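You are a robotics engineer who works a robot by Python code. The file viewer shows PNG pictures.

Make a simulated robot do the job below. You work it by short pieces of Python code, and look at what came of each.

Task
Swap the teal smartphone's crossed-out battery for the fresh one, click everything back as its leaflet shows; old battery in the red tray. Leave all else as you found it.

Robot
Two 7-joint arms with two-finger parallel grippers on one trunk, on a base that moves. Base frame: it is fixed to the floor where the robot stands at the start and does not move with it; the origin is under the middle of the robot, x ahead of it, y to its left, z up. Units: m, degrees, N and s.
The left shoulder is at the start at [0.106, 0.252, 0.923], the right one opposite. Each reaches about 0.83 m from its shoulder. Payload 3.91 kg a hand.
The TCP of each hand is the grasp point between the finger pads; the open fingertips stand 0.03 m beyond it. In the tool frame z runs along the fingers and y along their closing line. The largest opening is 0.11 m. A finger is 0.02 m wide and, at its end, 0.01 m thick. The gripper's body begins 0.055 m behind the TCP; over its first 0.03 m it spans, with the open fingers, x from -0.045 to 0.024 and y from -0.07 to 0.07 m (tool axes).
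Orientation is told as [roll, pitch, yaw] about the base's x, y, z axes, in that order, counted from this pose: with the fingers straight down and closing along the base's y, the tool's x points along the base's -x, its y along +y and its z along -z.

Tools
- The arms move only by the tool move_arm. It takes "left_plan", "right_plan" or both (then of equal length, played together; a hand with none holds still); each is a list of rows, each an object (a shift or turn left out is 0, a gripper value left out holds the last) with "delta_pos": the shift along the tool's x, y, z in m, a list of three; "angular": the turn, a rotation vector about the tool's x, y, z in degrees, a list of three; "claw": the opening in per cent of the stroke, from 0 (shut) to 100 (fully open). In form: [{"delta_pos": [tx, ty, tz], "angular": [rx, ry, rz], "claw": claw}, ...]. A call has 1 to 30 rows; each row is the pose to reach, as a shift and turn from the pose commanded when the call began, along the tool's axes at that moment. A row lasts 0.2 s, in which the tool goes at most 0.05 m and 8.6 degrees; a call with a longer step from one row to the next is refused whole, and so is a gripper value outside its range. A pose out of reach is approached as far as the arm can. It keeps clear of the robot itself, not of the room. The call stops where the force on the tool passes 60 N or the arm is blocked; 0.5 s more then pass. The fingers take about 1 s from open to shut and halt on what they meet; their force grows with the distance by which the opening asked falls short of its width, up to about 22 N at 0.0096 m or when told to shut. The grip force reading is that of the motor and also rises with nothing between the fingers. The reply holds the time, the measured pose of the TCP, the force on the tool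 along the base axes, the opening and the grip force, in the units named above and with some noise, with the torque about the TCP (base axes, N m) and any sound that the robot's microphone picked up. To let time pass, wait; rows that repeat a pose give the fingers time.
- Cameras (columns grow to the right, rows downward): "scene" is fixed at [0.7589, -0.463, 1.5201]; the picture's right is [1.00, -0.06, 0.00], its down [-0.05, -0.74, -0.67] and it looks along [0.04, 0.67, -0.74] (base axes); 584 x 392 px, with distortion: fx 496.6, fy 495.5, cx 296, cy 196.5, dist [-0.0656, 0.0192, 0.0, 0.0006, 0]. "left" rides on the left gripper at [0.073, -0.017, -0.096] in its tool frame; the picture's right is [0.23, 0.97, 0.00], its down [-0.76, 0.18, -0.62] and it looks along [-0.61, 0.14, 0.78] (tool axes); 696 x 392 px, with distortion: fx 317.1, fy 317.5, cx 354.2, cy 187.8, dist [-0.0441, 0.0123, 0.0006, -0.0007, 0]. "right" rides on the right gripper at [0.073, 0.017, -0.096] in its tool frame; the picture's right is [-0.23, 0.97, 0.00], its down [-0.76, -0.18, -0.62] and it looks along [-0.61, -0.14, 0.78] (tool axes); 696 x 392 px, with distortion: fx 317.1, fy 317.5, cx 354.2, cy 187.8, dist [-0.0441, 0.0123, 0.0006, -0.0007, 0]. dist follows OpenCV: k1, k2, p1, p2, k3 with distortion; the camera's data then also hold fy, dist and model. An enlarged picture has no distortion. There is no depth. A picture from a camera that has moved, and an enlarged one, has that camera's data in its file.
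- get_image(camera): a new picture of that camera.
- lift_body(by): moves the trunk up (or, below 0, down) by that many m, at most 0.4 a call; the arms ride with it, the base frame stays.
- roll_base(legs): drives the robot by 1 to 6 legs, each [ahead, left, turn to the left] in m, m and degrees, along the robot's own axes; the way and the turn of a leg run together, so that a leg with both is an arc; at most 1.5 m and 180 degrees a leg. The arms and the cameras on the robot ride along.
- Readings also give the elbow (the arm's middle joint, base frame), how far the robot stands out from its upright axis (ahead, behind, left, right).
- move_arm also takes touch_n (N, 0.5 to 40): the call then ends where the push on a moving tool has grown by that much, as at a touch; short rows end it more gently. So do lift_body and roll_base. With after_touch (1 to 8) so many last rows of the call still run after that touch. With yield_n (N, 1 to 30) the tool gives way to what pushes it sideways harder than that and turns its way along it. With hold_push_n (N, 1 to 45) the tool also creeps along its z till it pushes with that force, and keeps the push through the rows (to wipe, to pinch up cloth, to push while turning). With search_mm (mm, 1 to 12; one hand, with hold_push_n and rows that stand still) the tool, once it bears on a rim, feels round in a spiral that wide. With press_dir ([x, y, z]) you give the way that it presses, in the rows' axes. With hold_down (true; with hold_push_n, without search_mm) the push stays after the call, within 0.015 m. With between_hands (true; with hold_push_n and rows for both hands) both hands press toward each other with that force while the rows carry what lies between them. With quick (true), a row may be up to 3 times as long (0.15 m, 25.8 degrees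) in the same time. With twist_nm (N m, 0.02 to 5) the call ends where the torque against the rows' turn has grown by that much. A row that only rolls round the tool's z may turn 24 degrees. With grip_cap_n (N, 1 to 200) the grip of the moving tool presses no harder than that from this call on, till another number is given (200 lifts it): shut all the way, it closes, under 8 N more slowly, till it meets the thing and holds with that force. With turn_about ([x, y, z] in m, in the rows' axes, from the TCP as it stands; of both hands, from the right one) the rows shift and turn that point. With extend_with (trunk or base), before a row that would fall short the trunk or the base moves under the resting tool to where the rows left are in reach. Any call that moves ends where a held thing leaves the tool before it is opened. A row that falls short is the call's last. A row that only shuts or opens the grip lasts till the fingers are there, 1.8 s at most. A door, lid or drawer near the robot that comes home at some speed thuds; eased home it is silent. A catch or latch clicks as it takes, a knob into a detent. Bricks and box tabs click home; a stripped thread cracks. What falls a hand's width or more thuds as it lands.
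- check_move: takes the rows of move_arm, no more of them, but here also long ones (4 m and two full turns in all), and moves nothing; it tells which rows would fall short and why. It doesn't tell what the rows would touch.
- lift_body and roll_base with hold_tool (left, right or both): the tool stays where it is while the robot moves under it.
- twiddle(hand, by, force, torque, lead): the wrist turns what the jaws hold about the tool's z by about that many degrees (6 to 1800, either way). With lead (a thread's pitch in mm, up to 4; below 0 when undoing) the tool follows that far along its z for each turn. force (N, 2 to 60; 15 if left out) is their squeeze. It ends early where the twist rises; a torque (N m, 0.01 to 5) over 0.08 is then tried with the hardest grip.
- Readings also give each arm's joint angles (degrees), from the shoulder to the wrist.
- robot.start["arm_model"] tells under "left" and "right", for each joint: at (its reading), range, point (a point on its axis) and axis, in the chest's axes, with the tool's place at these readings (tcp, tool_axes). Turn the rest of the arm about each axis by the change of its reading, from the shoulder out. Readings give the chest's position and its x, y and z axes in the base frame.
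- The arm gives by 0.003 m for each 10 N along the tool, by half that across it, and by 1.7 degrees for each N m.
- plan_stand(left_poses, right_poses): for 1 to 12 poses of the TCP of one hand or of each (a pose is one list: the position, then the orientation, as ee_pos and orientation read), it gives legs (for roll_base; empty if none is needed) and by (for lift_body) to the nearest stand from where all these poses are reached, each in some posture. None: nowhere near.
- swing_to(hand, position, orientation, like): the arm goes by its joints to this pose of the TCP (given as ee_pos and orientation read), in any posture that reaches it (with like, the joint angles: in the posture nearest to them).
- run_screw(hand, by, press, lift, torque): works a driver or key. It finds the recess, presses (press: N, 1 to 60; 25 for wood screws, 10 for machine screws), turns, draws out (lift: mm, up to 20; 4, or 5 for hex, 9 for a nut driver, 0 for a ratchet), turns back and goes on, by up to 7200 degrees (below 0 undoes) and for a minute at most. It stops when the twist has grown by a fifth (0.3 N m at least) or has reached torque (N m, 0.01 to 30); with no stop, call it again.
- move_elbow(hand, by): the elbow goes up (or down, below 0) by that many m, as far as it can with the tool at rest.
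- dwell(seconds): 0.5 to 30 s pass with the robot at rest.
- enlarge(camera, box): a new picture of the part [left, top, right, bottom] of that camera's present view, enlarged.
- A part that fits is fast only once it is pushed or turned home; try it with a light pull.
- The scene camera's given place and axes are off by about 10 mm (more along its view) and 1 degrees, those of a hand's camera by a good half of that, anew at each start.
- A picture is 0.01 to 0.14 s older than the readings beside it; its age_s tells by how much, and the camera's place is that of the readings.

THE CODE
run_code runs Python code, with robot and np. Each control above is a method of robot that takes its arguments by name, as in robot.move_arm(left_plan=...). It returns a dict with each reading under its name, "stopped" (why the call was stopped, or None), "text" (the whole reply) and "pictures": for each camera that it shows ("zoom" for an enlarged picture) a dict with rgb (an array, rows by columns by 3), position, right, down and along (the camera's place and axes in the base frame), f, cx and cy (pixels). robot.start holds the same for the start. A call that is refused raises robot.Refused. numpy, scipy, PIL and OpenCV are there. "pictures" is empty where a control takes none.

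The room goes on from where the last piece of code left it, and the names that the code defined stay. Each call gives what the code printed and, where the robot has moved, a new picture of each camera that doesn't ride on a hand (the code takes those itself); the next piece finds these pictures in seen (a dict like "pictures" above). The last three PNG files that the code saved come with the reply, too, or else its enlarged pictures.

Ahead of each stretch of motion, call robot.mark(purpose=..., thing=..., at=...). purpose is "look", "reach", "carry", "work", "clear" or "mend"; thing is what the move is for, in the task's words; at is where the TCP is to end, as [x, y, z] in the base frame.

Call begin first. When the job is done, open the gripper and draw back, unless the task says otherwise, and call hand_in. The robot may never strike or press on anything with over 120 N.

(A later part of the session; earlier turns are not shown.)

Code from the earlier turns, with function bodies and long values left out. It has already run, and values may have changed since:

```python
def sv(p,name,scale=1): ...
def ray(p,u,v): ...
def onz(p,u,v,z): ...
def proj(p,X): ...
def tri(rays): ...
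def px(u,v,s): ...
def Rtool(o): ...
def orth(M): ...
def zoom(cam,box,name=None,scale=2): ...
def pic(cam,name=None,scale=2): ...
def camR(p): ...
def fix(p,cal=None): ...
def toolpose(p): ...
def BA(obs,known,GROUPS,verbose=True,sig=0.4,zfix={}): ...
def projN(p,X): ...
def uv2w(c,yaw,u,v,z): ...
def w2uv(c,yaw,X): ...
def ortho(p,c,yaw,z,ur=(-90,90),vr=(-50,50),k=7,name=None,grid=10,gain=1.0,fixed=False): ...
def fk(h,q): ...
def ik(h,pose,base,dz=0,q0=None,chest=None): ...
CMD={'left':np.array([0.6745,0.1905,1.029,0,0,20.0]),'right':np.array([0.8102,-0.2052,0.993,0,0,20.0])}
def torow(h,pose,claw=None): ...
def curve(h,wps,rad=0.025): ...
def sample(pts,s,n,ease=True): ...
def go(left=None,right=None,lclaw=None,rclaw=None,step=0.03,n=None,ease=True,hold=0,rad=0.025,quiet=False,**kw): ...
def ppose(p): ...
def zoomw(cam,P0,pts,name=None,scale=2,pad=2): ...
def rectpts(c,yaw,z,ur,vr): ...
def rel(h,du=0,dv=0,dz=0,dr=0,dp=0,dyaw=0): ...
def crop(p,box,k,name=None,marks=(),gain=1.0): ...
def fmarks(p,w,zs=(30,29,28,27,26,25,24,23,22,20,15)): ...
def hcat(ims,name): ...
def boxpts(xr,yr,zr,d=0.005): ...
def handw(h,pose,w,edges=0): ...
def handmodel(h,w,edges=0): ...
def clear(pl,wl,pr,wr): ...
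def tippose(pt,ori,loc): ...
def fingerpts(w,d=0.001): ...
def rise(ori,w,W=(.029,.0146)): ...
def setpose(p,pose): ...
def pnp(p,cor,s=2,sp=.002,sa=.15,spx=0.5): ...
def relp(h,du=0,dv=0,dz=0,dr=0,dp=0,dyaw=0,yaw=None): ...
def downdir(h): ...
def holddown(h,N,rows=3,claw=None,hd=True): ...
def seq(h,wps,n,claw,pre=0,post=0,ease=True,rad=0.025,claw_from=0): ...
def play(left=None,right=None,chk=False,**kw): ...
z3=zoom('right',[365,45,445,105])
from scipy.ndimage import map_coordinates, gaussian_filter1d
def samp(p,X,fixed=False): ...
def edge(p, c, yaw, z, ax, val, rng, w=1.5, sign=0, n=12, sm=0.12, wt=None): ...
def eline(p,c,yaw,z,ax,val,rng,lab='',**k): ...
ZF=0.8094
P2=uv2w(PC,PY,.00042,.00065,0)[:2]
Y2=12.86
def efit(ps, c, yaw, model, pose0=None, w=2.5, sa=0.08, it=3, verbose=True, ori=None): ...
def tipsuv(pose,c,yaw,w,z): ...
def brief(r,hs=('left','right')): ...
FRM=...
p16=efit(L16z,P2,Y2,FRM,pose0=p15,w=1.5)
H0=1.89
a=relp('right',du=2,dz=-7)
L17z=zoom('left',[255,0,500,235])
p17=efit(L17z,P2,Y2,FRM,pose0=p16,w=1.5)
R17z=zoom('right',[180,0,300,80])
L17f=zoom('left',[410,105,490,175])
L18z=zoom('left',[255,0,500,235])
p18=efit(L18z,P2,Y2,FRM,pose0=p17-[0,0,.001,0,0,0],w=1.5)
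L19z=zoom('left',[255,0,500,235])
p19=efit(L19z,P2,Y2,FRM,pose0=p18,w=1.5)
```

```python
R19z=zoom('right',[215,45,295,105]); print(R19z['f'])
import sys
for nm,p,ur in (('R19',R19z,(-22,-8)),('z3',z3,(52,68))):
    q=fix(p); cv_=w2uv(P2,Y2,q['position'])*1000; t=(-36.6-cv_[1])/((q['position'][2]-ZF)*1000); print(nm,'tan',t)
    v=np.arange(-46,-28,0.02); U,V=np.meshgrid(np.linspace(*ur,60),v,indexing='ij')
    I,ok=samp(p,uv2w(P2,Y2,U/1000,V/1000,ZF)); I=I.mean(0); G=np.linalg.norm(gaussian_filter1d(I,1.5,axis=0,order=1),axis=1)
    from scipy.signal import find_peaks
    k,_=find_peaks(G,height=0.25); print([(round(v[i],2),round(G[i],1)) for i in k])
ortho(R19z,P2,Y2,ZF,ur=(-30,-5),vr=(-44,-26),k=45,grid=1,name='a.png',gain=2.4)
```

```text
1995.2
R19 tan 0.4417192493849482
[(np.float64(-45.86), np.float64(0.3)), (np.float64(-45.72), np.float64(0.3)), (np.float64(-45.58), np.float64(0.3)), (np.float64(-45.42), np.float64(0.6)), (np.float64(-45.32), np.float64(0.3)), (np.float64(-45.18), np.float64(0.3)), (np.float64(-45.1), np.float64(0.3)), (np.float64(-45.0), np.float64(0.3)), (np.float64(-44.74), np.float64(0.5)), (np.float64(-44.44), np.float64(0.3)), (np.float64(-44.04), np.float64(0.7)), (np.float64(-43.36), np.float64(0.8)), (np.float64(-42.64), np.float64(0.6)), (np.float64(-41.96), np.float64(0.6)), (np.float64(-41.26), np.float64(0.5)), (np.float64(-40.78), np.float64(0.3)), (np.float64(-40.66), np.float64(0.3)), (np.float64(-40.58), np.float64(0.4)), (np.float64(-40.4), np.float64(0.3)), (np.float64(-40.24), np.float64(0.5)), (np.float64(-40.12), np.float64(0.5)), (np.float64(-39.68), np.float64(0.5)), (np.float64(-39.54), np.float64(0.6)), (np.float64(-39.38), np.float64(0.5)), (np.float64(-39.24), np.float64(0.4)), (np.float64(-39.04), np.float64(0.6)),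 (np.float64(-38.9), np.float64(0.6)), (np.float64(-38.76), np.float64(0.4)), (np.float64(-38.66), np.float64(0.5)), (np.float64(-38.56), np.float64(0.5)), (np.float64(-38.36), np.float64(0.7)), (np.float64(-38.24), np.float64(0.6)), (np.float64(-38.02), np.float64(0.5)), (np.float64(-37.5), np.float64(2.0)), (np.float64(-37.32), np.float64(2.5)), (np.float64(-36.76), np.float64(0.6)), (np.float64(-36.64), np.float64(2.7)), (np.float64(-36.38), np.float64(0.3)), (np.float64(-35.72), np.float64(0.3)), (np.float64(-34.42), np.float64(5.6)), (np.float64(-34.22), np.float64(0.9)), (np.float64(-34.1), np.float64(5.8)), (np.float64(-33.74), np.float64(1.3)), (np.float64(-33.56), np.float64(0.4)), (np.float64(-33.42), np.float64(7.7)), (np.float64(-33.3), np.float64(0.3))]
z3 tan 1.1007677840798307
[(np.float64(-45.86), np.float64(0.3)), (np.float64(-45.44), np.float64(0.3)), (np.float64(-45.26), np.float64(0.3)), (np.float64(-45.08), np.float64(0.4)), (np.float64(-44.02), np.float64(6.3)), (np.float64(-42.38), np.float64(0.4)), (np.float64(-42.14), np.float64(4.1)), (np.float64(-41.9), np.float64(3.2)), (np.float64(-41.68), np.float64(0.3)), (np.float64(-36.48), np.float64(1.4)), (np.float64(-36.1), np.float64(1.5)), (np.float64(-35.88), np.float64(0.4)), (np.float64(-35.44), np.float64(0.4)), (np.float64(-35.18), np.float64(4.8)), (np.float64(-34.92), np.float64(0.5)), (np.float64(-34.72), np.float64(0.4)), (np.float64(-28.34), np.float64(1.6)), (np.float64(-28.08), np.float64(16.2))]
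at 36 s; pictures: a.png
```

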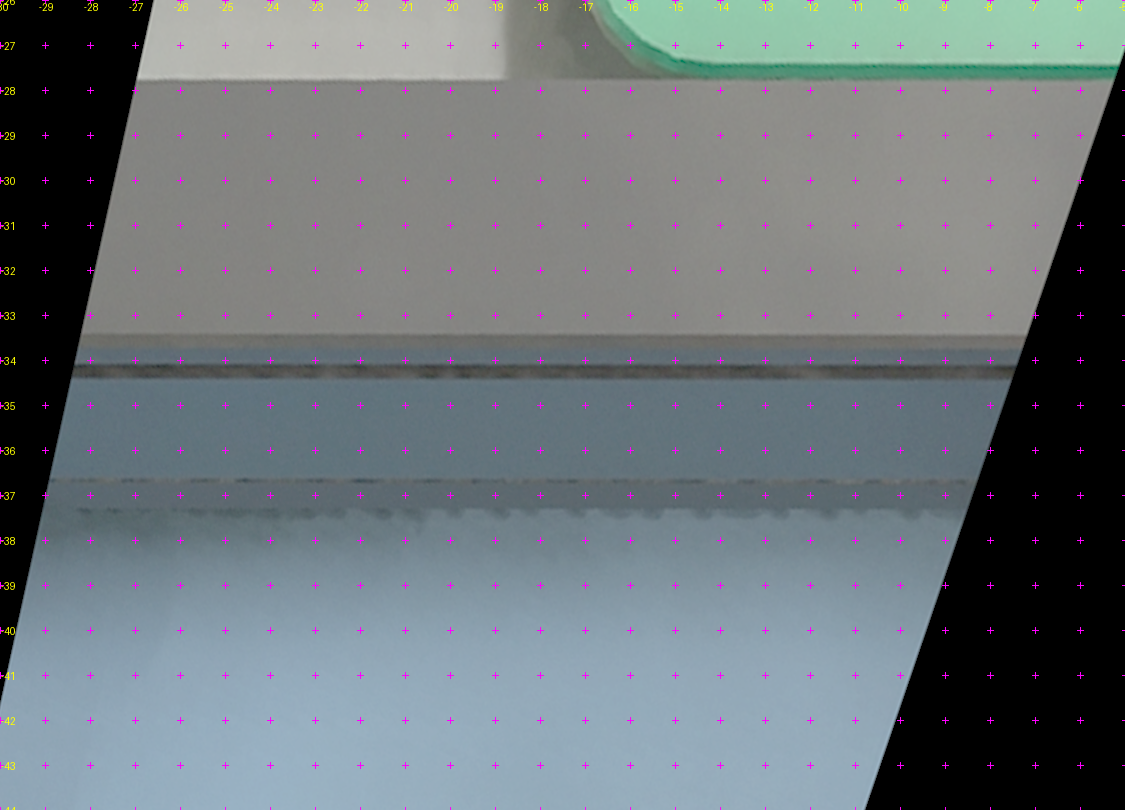

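```python
r=play(seq('left',[relp('left')],1,56,post=1))
L20z=zoom('left',[255,0,500,235])
p20=efit(L20z,P2,Y2,FRM,pose0=p19,w=1.5); tipsuv(p20,P2,Y2,.073,ZF+H0/1000)
if 0.0722<r['left_width']<0.0734:
    robot.mark(purpose='work',thing="smartphone's inner frame",at=[0.645,-0.021,0.8455])
    r=play(seq('left',[relp('left',dz=5,dv=0.3)],5,56,ease=False,post=1))
    L21z=zoom('left',[255,0,500,235],'a.png')
    p21=efit(L21z,P2,Y2,FRM,pose0=p20,w=1.5); tipsuv(p21,P2,Y2,.073,ZF+H0/1000)
R21z=zoom('right',[150,0,420,260]); crop(R21z,(0,0,696,390),2,'b.png',gain=2)
```

```text
left t 37.0 pos [0.6443, -0.0207, 0.8395] [0.2, 0.0, 12.9] F [-0.9, 0.9, -0.6] Fm [-1.03, 1.74, 0.17] M [0.03, 0.04, 0.01] w 0.073 ff 22.0 | cmd [ 0.6462 -0.0209  0.839  -0.0513  0.0461 12.834 ]
right t 37.0 pos [0.7171, -0.028, 0.8372] [45.6, 7.5, 20.0] F [0.2, -1.3, 13.3] Fm [-0.27, -0.84, 12.95] M [0.19, 0.02, 0.01] w 0.0 ff 17.9 | cmd [ 0.7171 -0.0277  0.8377 45.      7.9    20.    ]
 res [(0, 0.0, 0.1), (1, 0.01, 0.04), (2, -0.01, 0.01), (3, 0.01, 0.03), (4, -0.0, 0.02)]
 pose [ 0.6454 -0.0208  0.8405  0.163  -0.1069 12.8861] d [-0.28  1.78  0.75] [ 0.   -0.   -0.18]
 tips uv [[-43.74, -36.59], [-43.75, -0.09], [-43.77, 36.41]] h [-0.87 -0.76 -0.66] rp [ 0.16 -0.11] dyaw 0.03
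left t 37.9 pos [0.6444, -0.0212, 0.8437] [0.0, 0.0, 12.8] F [0.0, 0.1, 0.6] Fm None M [0.0, 0.06, -0.02] w 0.0617 ff 0.0 | cmd [ 0.6444 -0.0212  0.8437  0.      0.     12.8   ]
right t 37.9 pos [0.7172, -0.0279, 0.8372] [45.7, 7.5, 20.0] F [0.1, 0.1, 12.8] Fm None M [0.22, 0.02, 0.01] w 0.0 ff 17.2 | cmd [ 0.7171 -0.0277  0.8377 45.      7.9    20.    ]
  >> ['stopped in row 4 (left hand): the held thing left the tool; the commanded pose is now the measured one']
 res [(0, 0.01, 0.03), (1, -0.01, 0.02), (2, 0.01, 0.02), (3, -0.0, 0.05), (4, -0.0, 0.02)]
 pose [ 0.6456 -0.0216  0.844   0.0576 -0.1422 13.4267] d [ 0.62 -0.93  0.6 ] [0.   0.   0.41]
 tips uv [[-43.33, -37.5], [-43.69, -1.0], [-44.05, 35.5]] h [2.68 2.71 2.75] rp [ 0.06 -0.14] dyaw 0.57
at 38 s; pictures: scene, a.png, b.png
```

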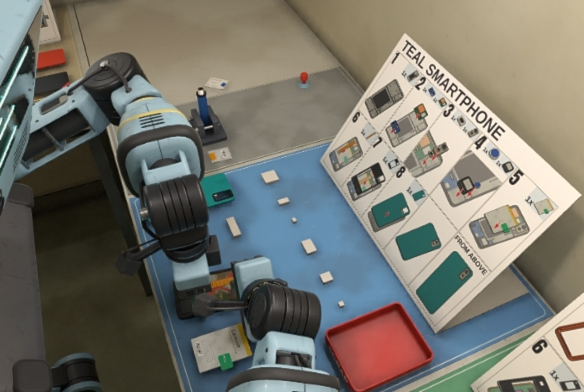

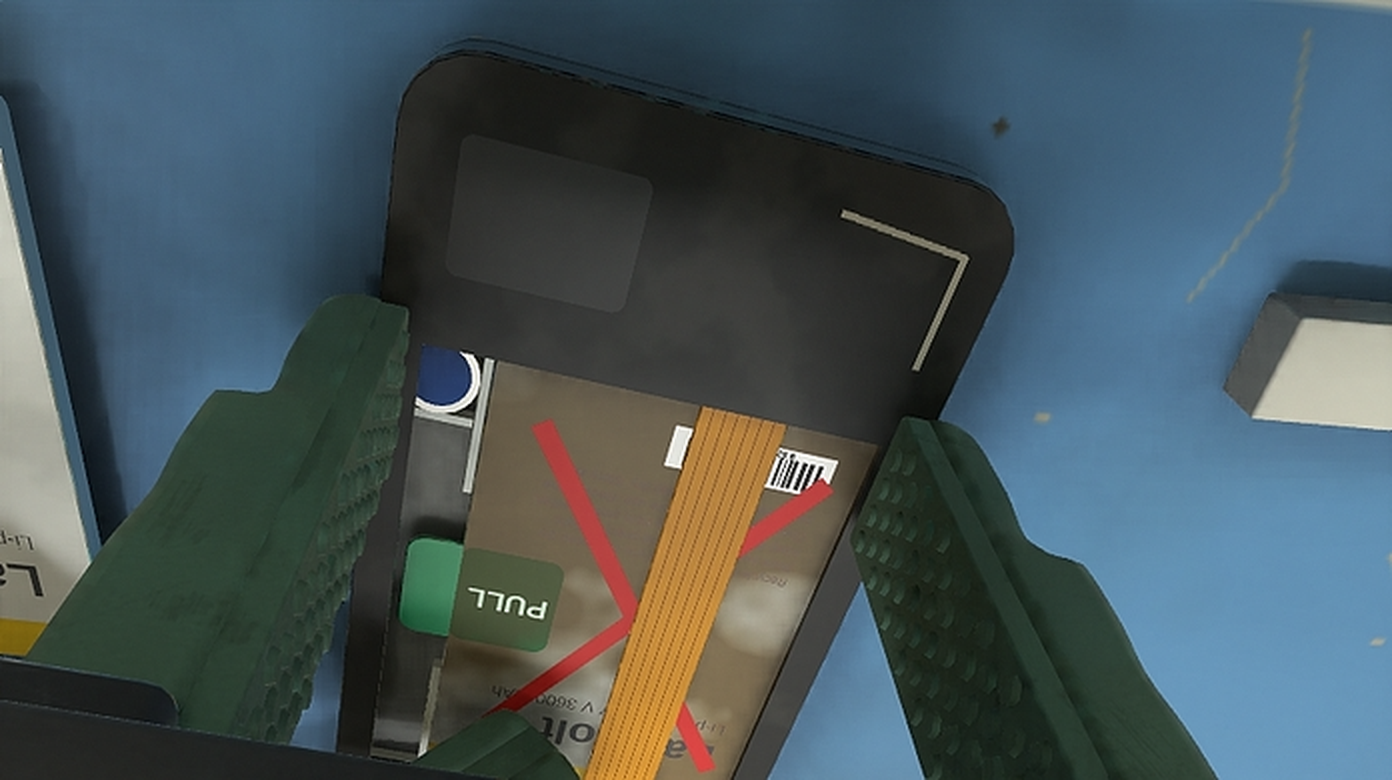

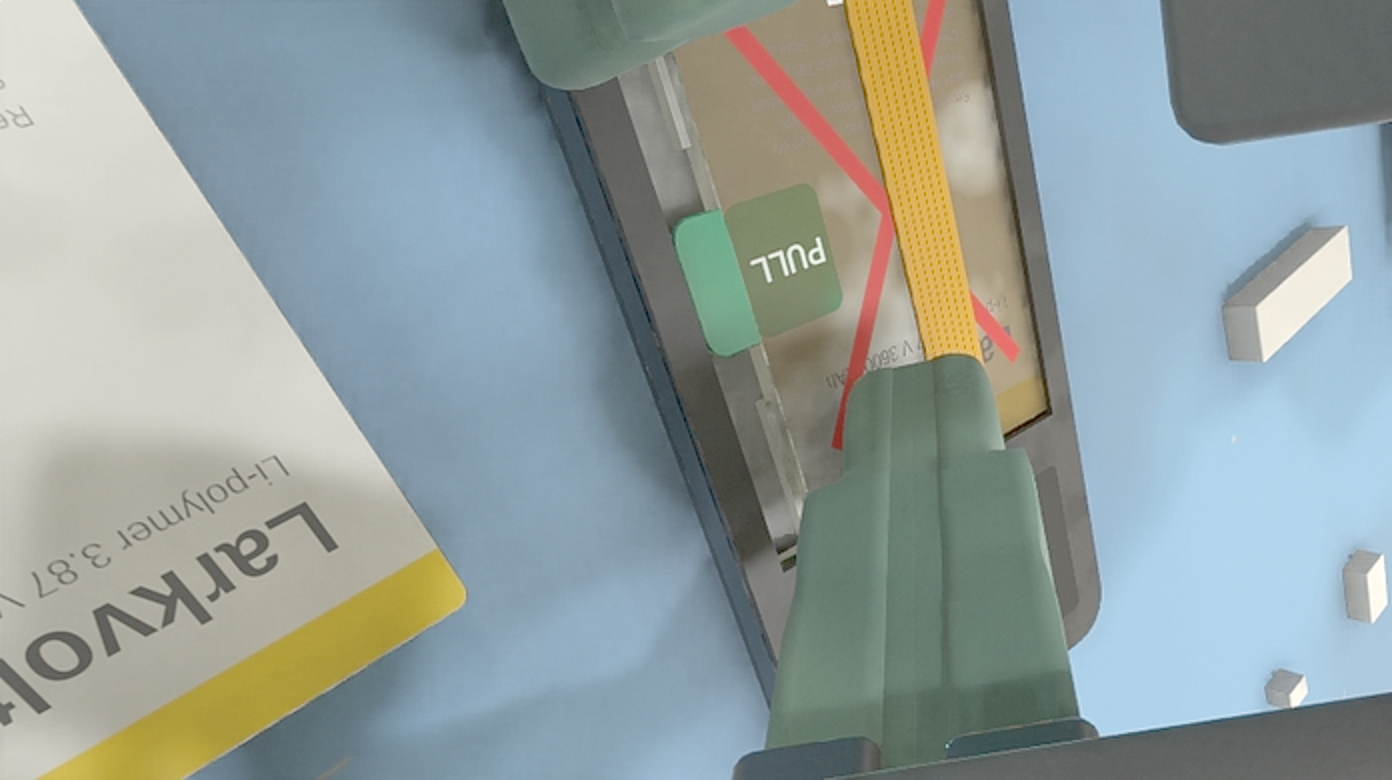

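```python
z=zoom('scene',[200,60,330,130],'a.png')
R22z=zoom('right',[320,100,400,160]); crop(R22z,(100,0,600,390),2,'b.png',gain=2)
L22f=zoom('left',[235,70,315,130]); crop(L22f,(0,0,696,390),2,'c.png',gain=2)
```

```text
at 38 s; pictures: a.png, b.png, c.png
```

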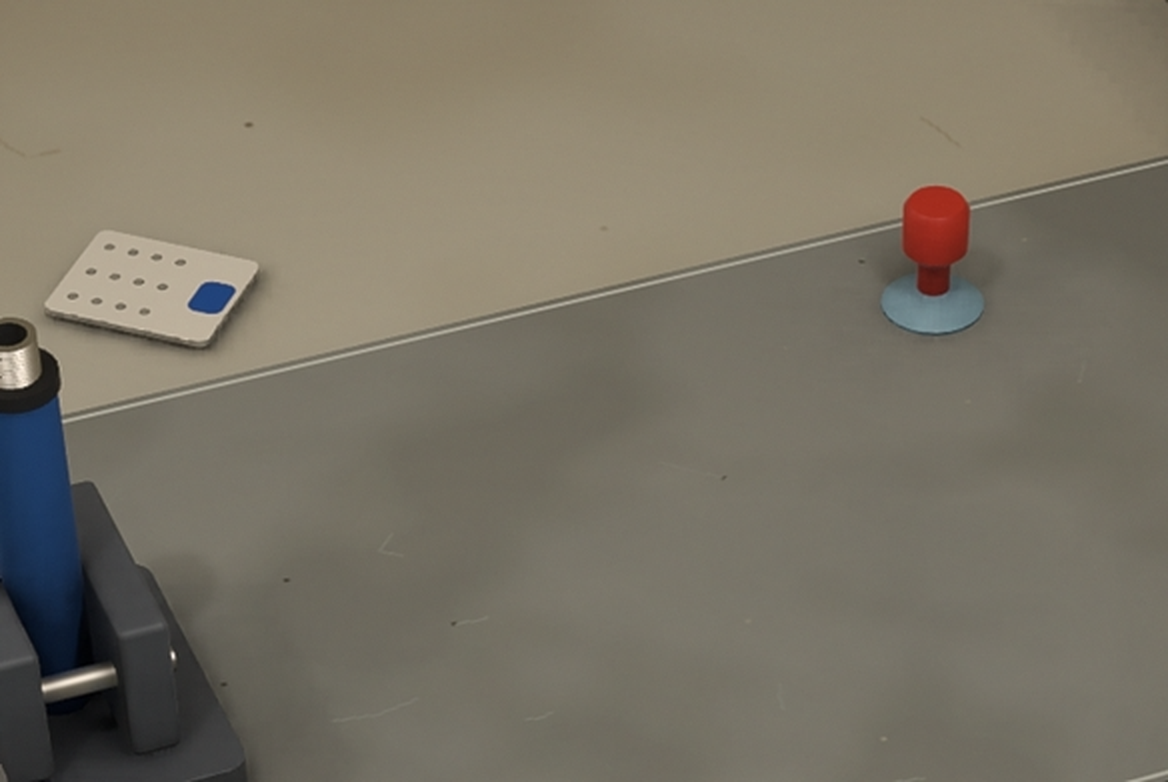

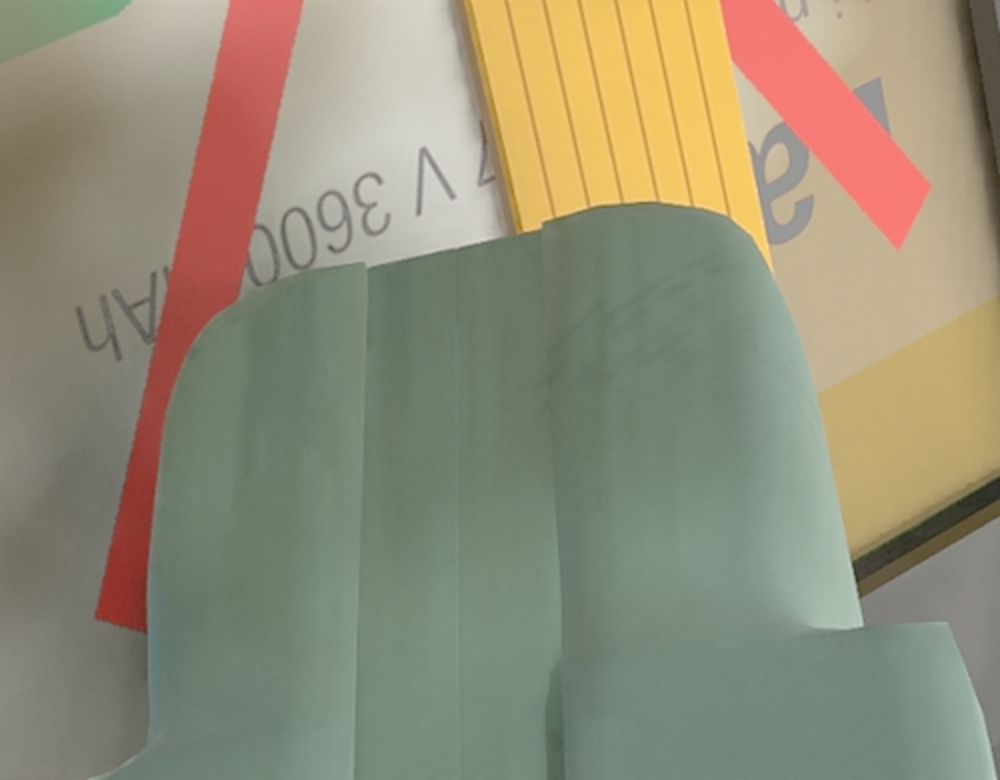

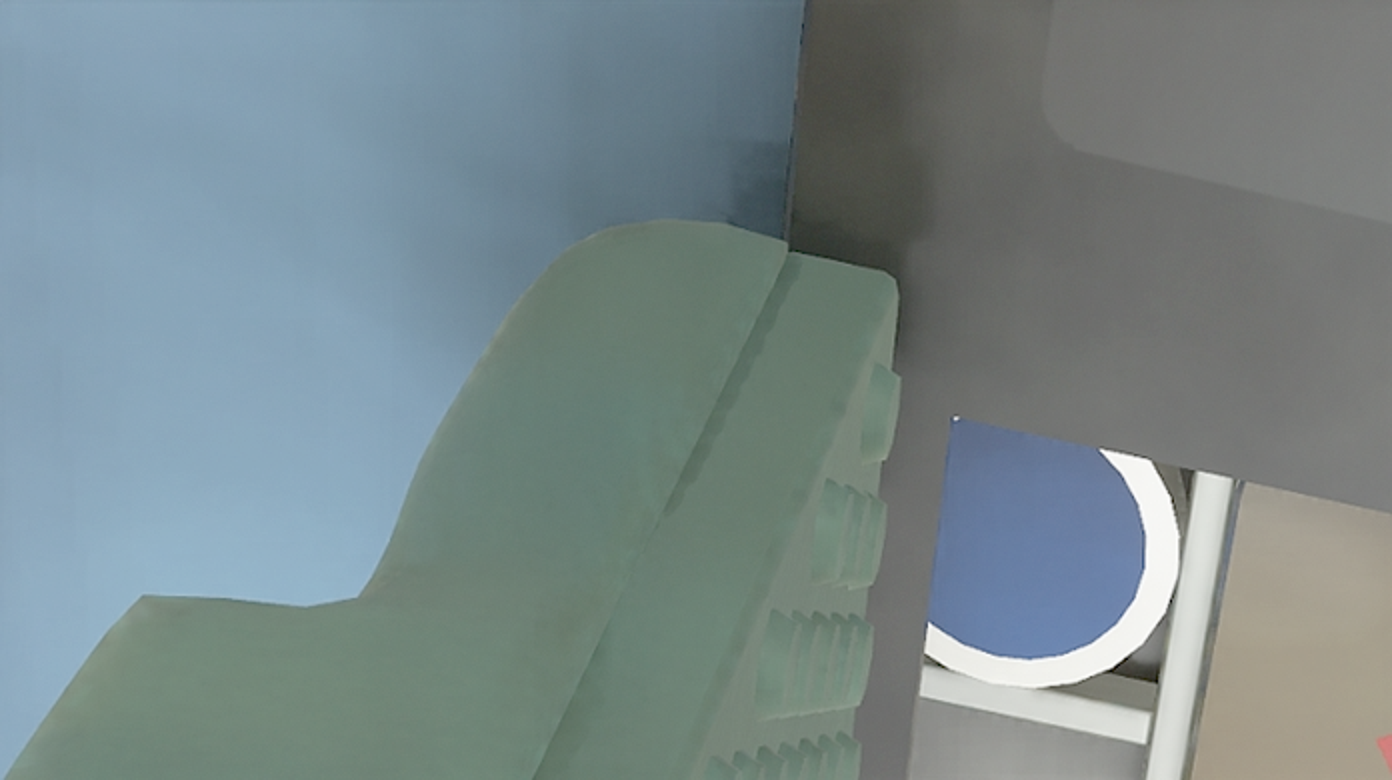

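```python
robot.mark(purpose='mend',thing="smartphone's inner frame",at=[0.645,-0.020,0.840])
a=relp('left',dv=0.6,dyaw=-0.5,dz=-0.8)
r=play([(a,70),(a-[0,0,.0008,0,0,0],70),(a-[0,0,.0029,0,0,0],70)])
L23z=zoom('left',[255,0,500,235])
p23=efit(L23z,P2,Y2,FRM,pose0=p19,w=2); tipsuv(p23,P2,Y2,.073,ZF+H0/1000)
```

```text
left t 38.9 pos [0.6444, -0.0194, 0.8392] [0.0, -0.2, 12.3] F [0.2, 0.1, -0.1] Fm None M [0.0, -0.02, 0.02] w 0.0767 ff 0.1 | cmd [ 0.6443 -0.0206  0.84    0.      0.     12.3   ]
right t 38.9 pos [0.7172, -0.0279, 0.8372] [45.7, 7.5, 19.9] F [0.2, -0.1, 13.0] Fm None M [0.21, -0.01, -0.03] w 0.0 ff 17.5 | cmd [ 0.7171 -0.0277  0.8377 45.      7.9    20.    ]
 res [(0, 0.01, 0.02), (1, -0.02, 0.04), (2, 0.01, 0.01), (3, -0.01, 0.04), (4, 0.0, 0.02)]
 pose [ 0.6451 -0.0213  0.8404  0.0646 -0.2887 12.895 ] d [-0.84 -0.84  0.79] [0.   0.01 0.32]
 tips uv [[-44.06, -37.04], [-44.09, -0.54], [-44.11, 35.96]] h [-0.95 -0.91 -0.87] rp [ 0.06 -0.29] dyaw 0.03
at 39 s; pictures: scene, 141_zoom.png
```

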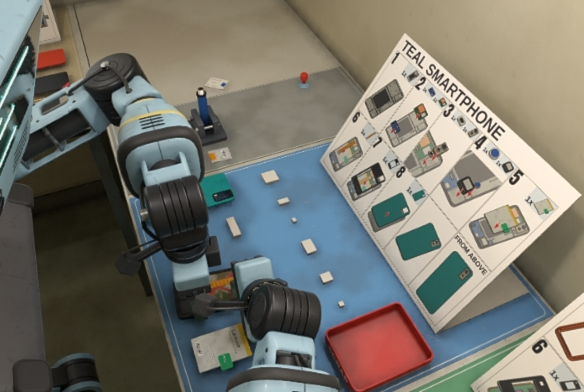

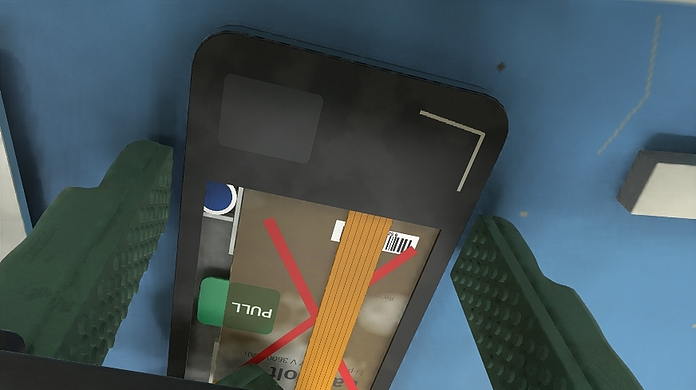

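```python
r=play([(relp('left'),65.6)]+seq('left',[relp('left',dz=-2.8,dp=.2,dv=0.3)],2,65.6,post=2))
L24z=zoom('left',[255,0,500,235])
p24=efit(L24z,P2,Y2,FRM,pose0=p23,w=2); tipsuv(p24,P2,Y2,.073,ZF+H0/1000)
L24f=zoom('left',[235,70,315,130]); crop(L24f,(0,0,696,390),2,'a.png',gain=2)
L24g=zoom('left',[410,105,490,175]); crop(L24g,(0,0,696,390),2,'b.png',gain=2)
```

```text
left t 40.2 pos [0.6448, -0.019, 0.8388] [0.0, -0.2, 12.3] F [0.1, 1.3, 3.5] Fm [-0.83, 1.36, 3.63] M [-0.02, -0.01, 0.0] w 0.0736 ff 3.3 | cmd [ 0.6442 -0.0203  0.8372  0.      0.2    12.3   ]
right t 40.2 pos [0.7172, -0.0279, 0.8372] [45.7, 7.5, 19.9] F [0.7, -1.1, 12.5] Fm [0.31, -0.02, 13.14] M [0.19, 0.01, 0.03] w 0.0 ff 16.8 | cmd [ 0.7171 -0.0277  0.8377 45.      7.9    20.    ]
 res [(0, 0.01, 0.03), (1, -0.0, 0.03), (2, 0.01, 0.01), (3, -0.01, 0.04), (4, 0.0, 0.02)]
 pose [ 0.6454 -0.0207  0.8399  0.0626 -0.3266 12.8487] d [-0.88 -0.74  0.81] [0.   0.01 0.24]
 tips uv [[-43.66, -36.59], [-43.65, -0.09], [-43.64, 36.41]] h [-1.38 -1.34 -1.3 ] rp [ 0.06 -0.33] dyaw -0.01
at 40 s; pictures: scene, a.png, b.png
```

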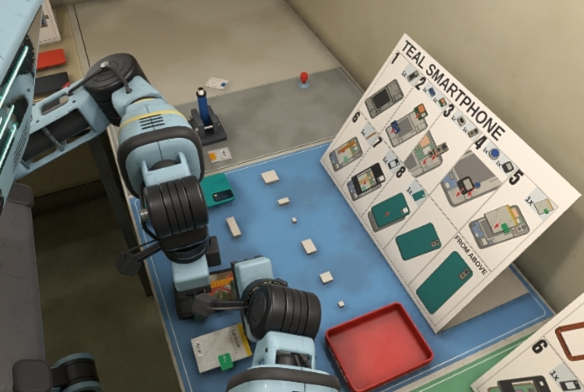

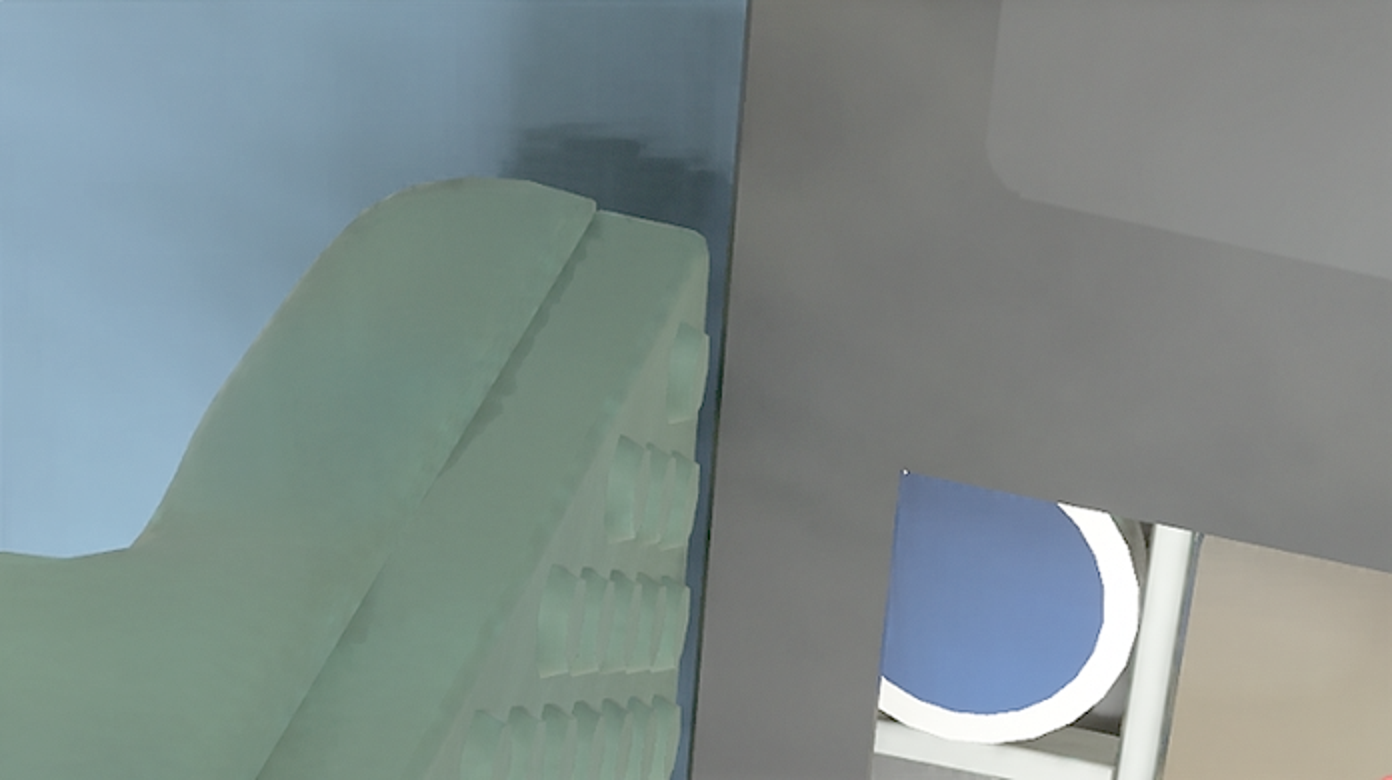

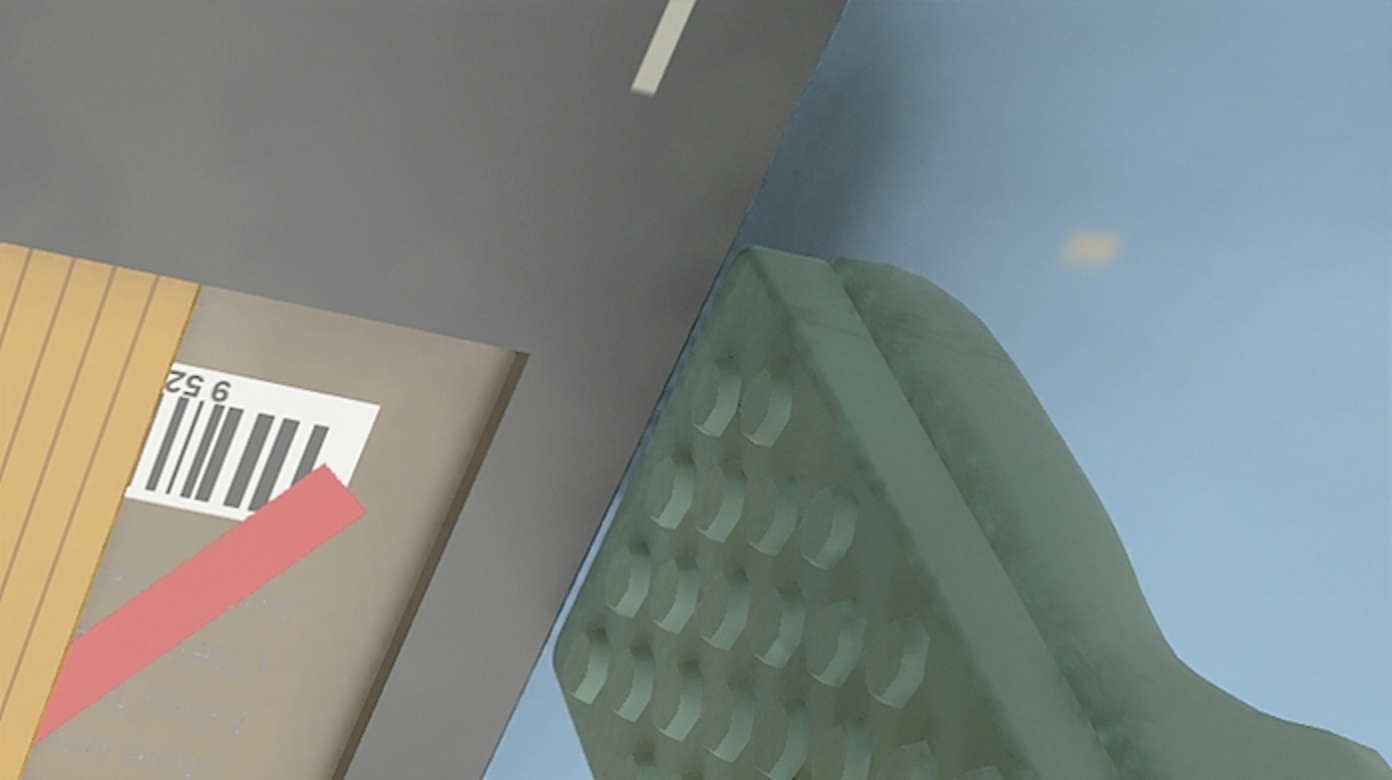

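```python
def look_frame(p0,w=1.5):
    z=zoom('left',[255,0,500,235]); p=efit(z,P2,Y2,FRM,pose0=p0,w=w,verbose=False); tipsuv(p,P2,Y2,.073,ZF+H0/1000); return z,p
r=play([(relp('left'),56),(relp('left',dz=2.0),56),(relp('left',dz=2.0),56),(relp('left',dz=2.0),56)])
L25z,p25=look_frame(p24)
robot.mark(purpose='work',thing="smartphone's inner frame",at=[0.645,-0.020,0.845])
if r['left_width']>0.072:
    r=play(seq('left',[relp('left',dz=1.5)],1,56,post=2))
    L26z,p26=look_frame(p24)
```

```text
left t 41.4 pos [0.6446, -0.0197, 0.8392] [0.0, -0.1, 12.3] F [2.6, -1.8, 2.0] Fm [1.49, -1.58, 1.87] M [-0.02, -0.01, 0.0] w 0.0729 ff 20.8 | cmd [ 0.6442 -0.0203  0.8392  0.      0.2    12.3   ]
right t 41.4 pos [0.7172, -0.0279, 0.8372] [45.7, 7.5, 19.9] F [-0.6, 0.4, 13.5] Fm [-0.51, 0.44, 13.76] M [0.23, -0.03, -0.01] w 0.0 ff 17.3 | cmd [ 0.7171 -0.0277  0.8377 45.      7.9    20.    ]
 tips uv [[-43.43, -36.54], [-43.46, -0.04], [-43.5, 36.46]] h [-1.29 -1.32 -1.36] rp [-0.05 -0.19] dyaw 0.05
left t 42.1 pos [0.6448, -0.0189, 0.8405] [0.0, 0.0, 12.5] F [1.1, 0.1, 0.0] Fm [0.77, -0.67, -1.7] M [-0.01, 0.03, -0.01] w 0.0729 ff 21.0 | cmd [ 0.6442 -0.0203  0.8407  0.      0.2    12.3   ]
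right t 42.1 pos [0.7171, -0.0278, 0.8372] [45.7, 7.5, 19.9] F [-0.5, -0.3, 13.5] Fm [-0.87, -0.79, 13.3] M [0.23, 0.0, 0.0] w 0.0 ff 16.8 | cmd [ 0.7171 -0.0277  0.8377 45.      7.9    20.    ]
 tips uv [[-44.12, -36.56], [-44.15, -0.06], [-44.19, 36.44]] h [-0.46 -0.45 -0.44] rp [ 0.02 -0.12] dyaw 0.05
at 42 s; pictures: scene, 149_zoom.png, 151_zoom.png
```

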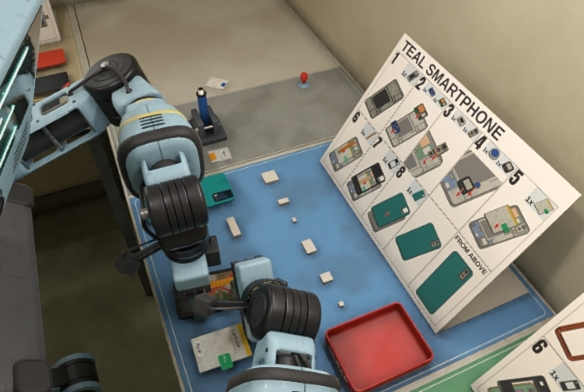

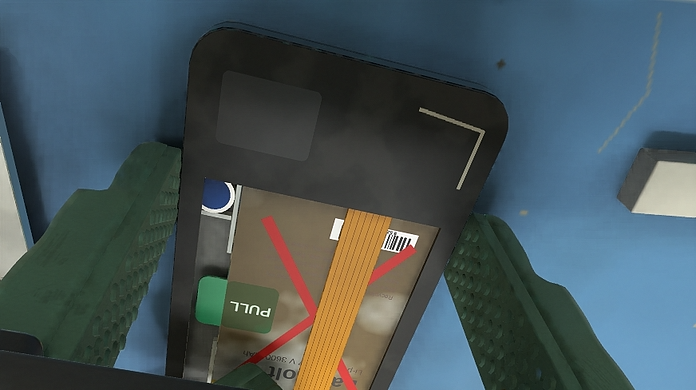

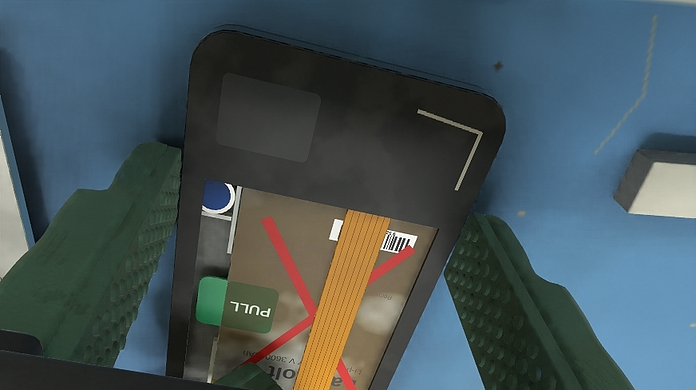

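```python
r=play(seq('left',[relp('left',dz=-2.6)],1,55,post=3))
L27z,p27=look_frame(p25)
if r['left_width']>0.072 and p27[2]<ZF+.03+H0/1000-0.0011:
    r=play(seq('left',[relp('left',dz=6)],1,55,post=1))
    L28z,p28=look_frame(p27,w=2.5); sv(L28z,'a.png',2)
R28z=zoom('right',[150,0,420,260]); crop(R28z,(0,0,696,390),2,'b.png',gain=2)
```

```text
left t 43.0 pos [0.6445, -0.0193, 0.8392] [0.0, 0.0, 12.5] F [-1.7, -2.1, 1.9] Fm [-0.01, -1.41, 1.47] M [-0.02, 0.05, -0.06] w 0.0729 ff 20.7 | cmd [ 0.6442 -0.0203  0.8381  0.      0.2    12.3   ]
right t 43.0 pos [0.7171, -0.0278, 0.8372] [45.7, 7.5, 19.9] F [-0.3, 0.6, 13.7] Fm [-0.19, 0.18, 12.82] M [0.18, -0.02, 0.0] w 0.0 ff 17.4 | cmd [ 0.7171 -0.0277  0.8377 45.      7.9    20.    ]
 tips uv [[-43.63, -36.56], [-43.68, -0.06], [-43.73, 36.44]] h [-1.21 -1.24 -1.26] rp [-0.04 -0.03] dyaw 0.08
left t 43.7 pos [0.6439, -0.0176, 0.8446] [-0.1, -0.1, 12.6] F [0.7, 0.0, 0.0] Fm None M [0.02, 0.01, 0.03] w 0.0605 ff 0.0 | cmd [ 0.6439 -0.0176  0.8446 -0.1    -0.1    12.6   ]
right t 43.7 pos [0.7171, -0.0278, 0.8372] [45.7, 7.5, 19.9] F [-0.6, -0.7, 13.1] Fm None M [0.19, 0.02, 0.01] w 0.0 ff 17.5 | cmd [ 0.7171 -0.0277  0.8377 45.      7.9    20.    ]
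  >> ['stopped in row 2 (left hand): the held thing left the tool; the commanded pose is now the measured one']
 tips uv [[-40.92, -36.64], [-40.96, -0.14], [-41.0, 36.36]] h [-2.16 -2.23 -2.3 ] rp [-0.1  -0.09] dyaw 0.07
at 44 s; pictures: scene, a.png, b.png
```

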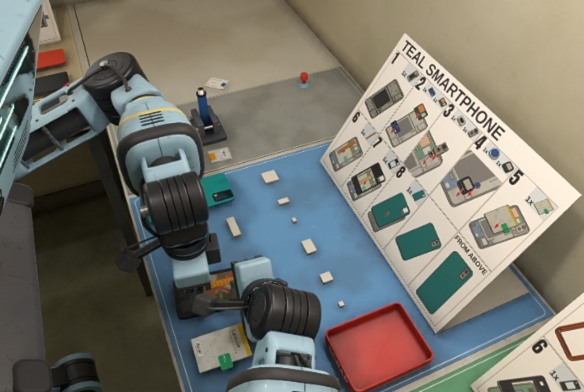

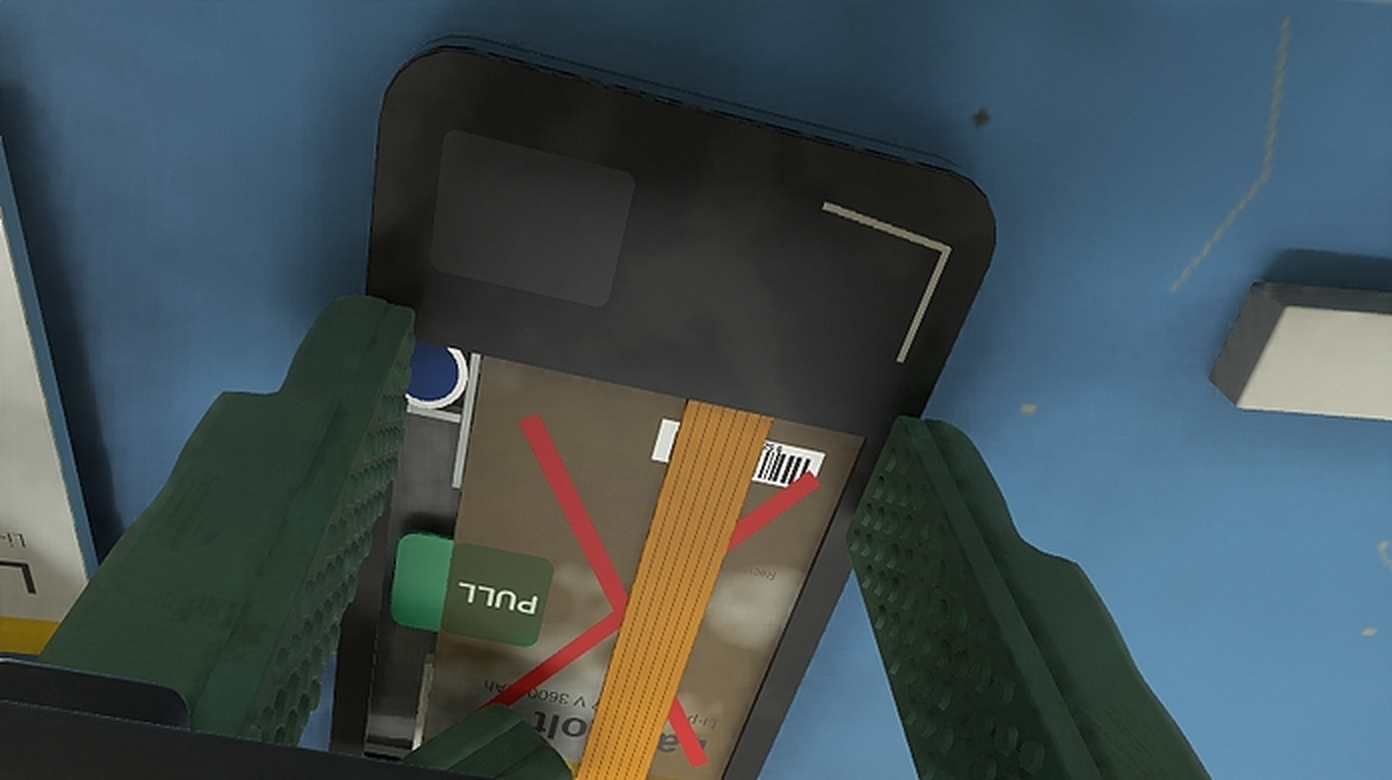

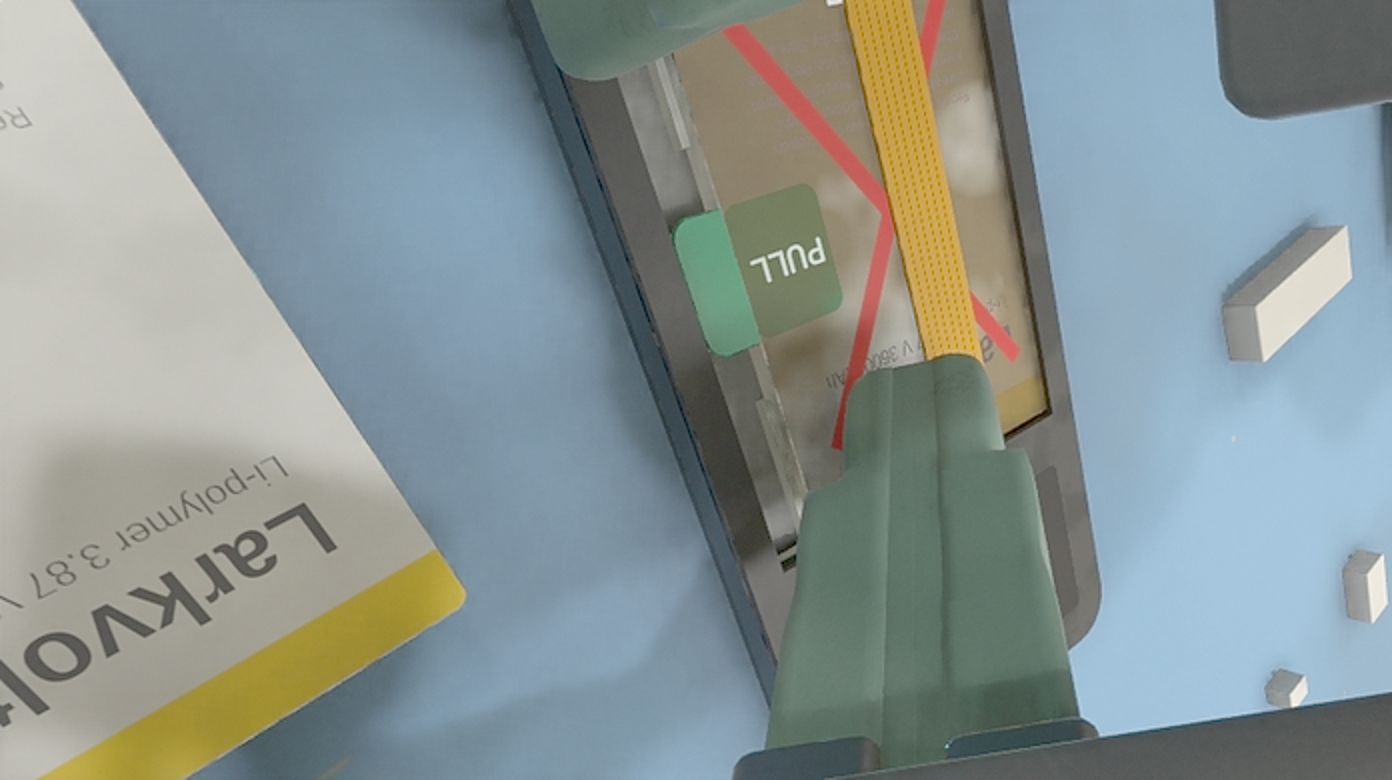

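```python
g=p27.copy(); g[:3]+=np.array([0.6439,-0.0176,0.8446])-np.array([0.6445,-0.0193,0.8392])
p28=efit(L28z,P2,Y2,FRM,pose0=g,w=2); tipsuv(p28,P2,Y2,.073,ZF+H0/1000)
h28=(p28[2]-.03-ZF)*1000-H0; v28=w2uv(P2,Y2,p28[:3])[1]*1000
robot.mark(purpose='mend',thing="smartphone's inner frame",at=[0.645,-0.020,0.840])
a=relp('left',dv=-v28,dyaw=-(p28[5]-Y2),dz=-1.0,dr=0.08)
b=a-[0,0,(h28-1+0.95)/1000,0,0,0]
r=play([(a,70),(b+[0,0,.002,0,0,0],70),(b,70)])
L29z,p29=look_frame(p19,w=2.5)
```

```text
res [(0, 0.0, 0.02), (1, 0.0, 0.01), (2, -0.0, 0.02), (3, -0.01, 0.05), (4, -0.01, 0.03)]
 pose [ 0.6452 -0.0197  0.8451 -0.1046 -0.093  12.9236] d [ 0.55 -0.53 -0.69] [ 0.   -0.    0.33]
 tips uv [[-43.69, -35.62], [-43.73, 0.88], [-43.77, 37.38]] h [3.87 3.8  3.73] rp [-0.1  -0.09] dyaw 0.06
left t 44.7 pos [0.6457, -0.0187, 0.8393] [-0.1, -0.1, 12.6] F [0.8, 0.2, -0.6] Fm None M [0.01, -0.03, 0.0] w 0.0766 ff 0.0 | cmd [ 0.6441 -0.0185  0.8398 -0.02   -0.1    12.5364]
right t 44.7 pos [0.7172, -0.0278, 0.8372] [45.7, 7.5, 19.9] F [-0.1, -0.3, 12.9] Fm None M [0.22, 0.05, -0.02] w 0.0 ff 17.0 | cmd [ 0.7171 -0.0277  0.8377 45.      7.9    20.    ]
 tips uv [[-43.04, -36.51], [-43.09, -0.01], [-43.14, 36.49]] h [-0.69 -0.7  -0.71] rp [-0.02 -0.22] dyaw 0.08
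at 45 s; pictures: scene, 160_zoom.png
```

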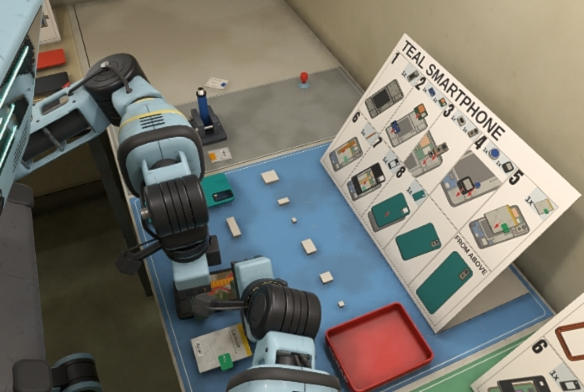

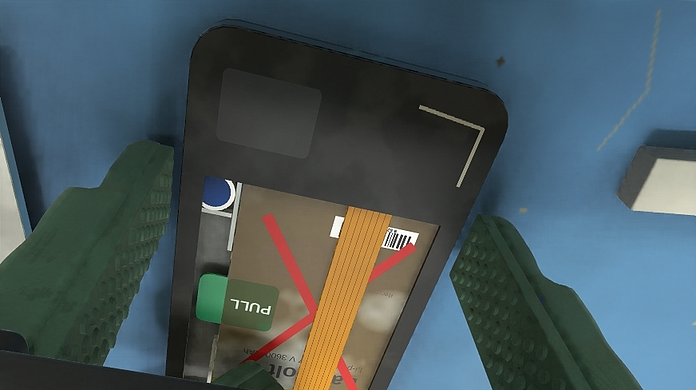

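```python
a=relp('left',dz=-0.3)
r=play([(a,70),(a,63),(a,63),(a,63)])
L30z,p30=look_frame(p29)
robot.mark(purpose='work',thing="smartphone's inner frame",at=[0.645,-0.020,0.845])
r=play(seq('left',[relp('left',dz=1.5)],1,63,post=2))
L31z,p31=look_frame(p30)
```

```text
left t 45.7 pos [0.6452, -0.0189, 0.8394] [-0.1, -0.3, 12.5] F [0.8, 0.7, -0.4] Fm [-0.24, 0.06, 0.14] M [0.02, 0.0, -0.02] w 0.0733 ff 8.2 | cmd [ 0.6441 -0.0185  0.8395 -0.02   -0.1    12.5364]
right t 45.7 pos [0.7172, -0.0278, 0.8372] [45.7, 7.5, 19.9] F [-0.1, -0.2, 13.1] Fm [0.12, 0.06, 13.57] M [0.19, 0.02, 0.01] w 0.0 ff 17.4 | cmd [ 0.7171 -0.0277  0.8377 45.      7.9    20.    ]
 tips uv [[-43.53, -36.57], [-43.57, -0.07], [-43.6, 36.43]] h [-0.74 -0.79 -0.85] rp [-0.09 -0.21] dyaw 0.05
left t 46.6 pos [0.6446, -0.0192, 0.8412] [-0.2, -0.3, 12.5] F [0.8, 0.2, 1.4] Fm [-0.37, 0.08, -0.05] M [0.01, -0.03, -0.03] w 0.0694 ff 0.0 | cmd [ 0.6446 -0.0192  0.8412 -0.2    -0.3    12.5   ]
right t 46.6 pos [0.7172, -0.0277, 0.8372] [45.7, 7.5, 19.9] F [-0.6, -0.5, 13.5] Fm [-0.15, -0.51, 13.34] M [0.18, 0.01, -0.01] w 0.0 ff 17.1 | cmd [ 0.7171 -0.0277  0.8377 45.      7.9    20.    ]
  >> ['stopped in row 3 (left hand): the held thing left the tool; the commanded pose is now the measured one']
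 tips uv [[-43.7, -36.73], [-43.74, -0.23], [-43.78, 36.27]] h [0.29 0.2  0.12] rp [-0.13 -0.31] dyaw 0.06
at 47 s; pictures: scene, 163_zoom.png, 165_zoom.png
```

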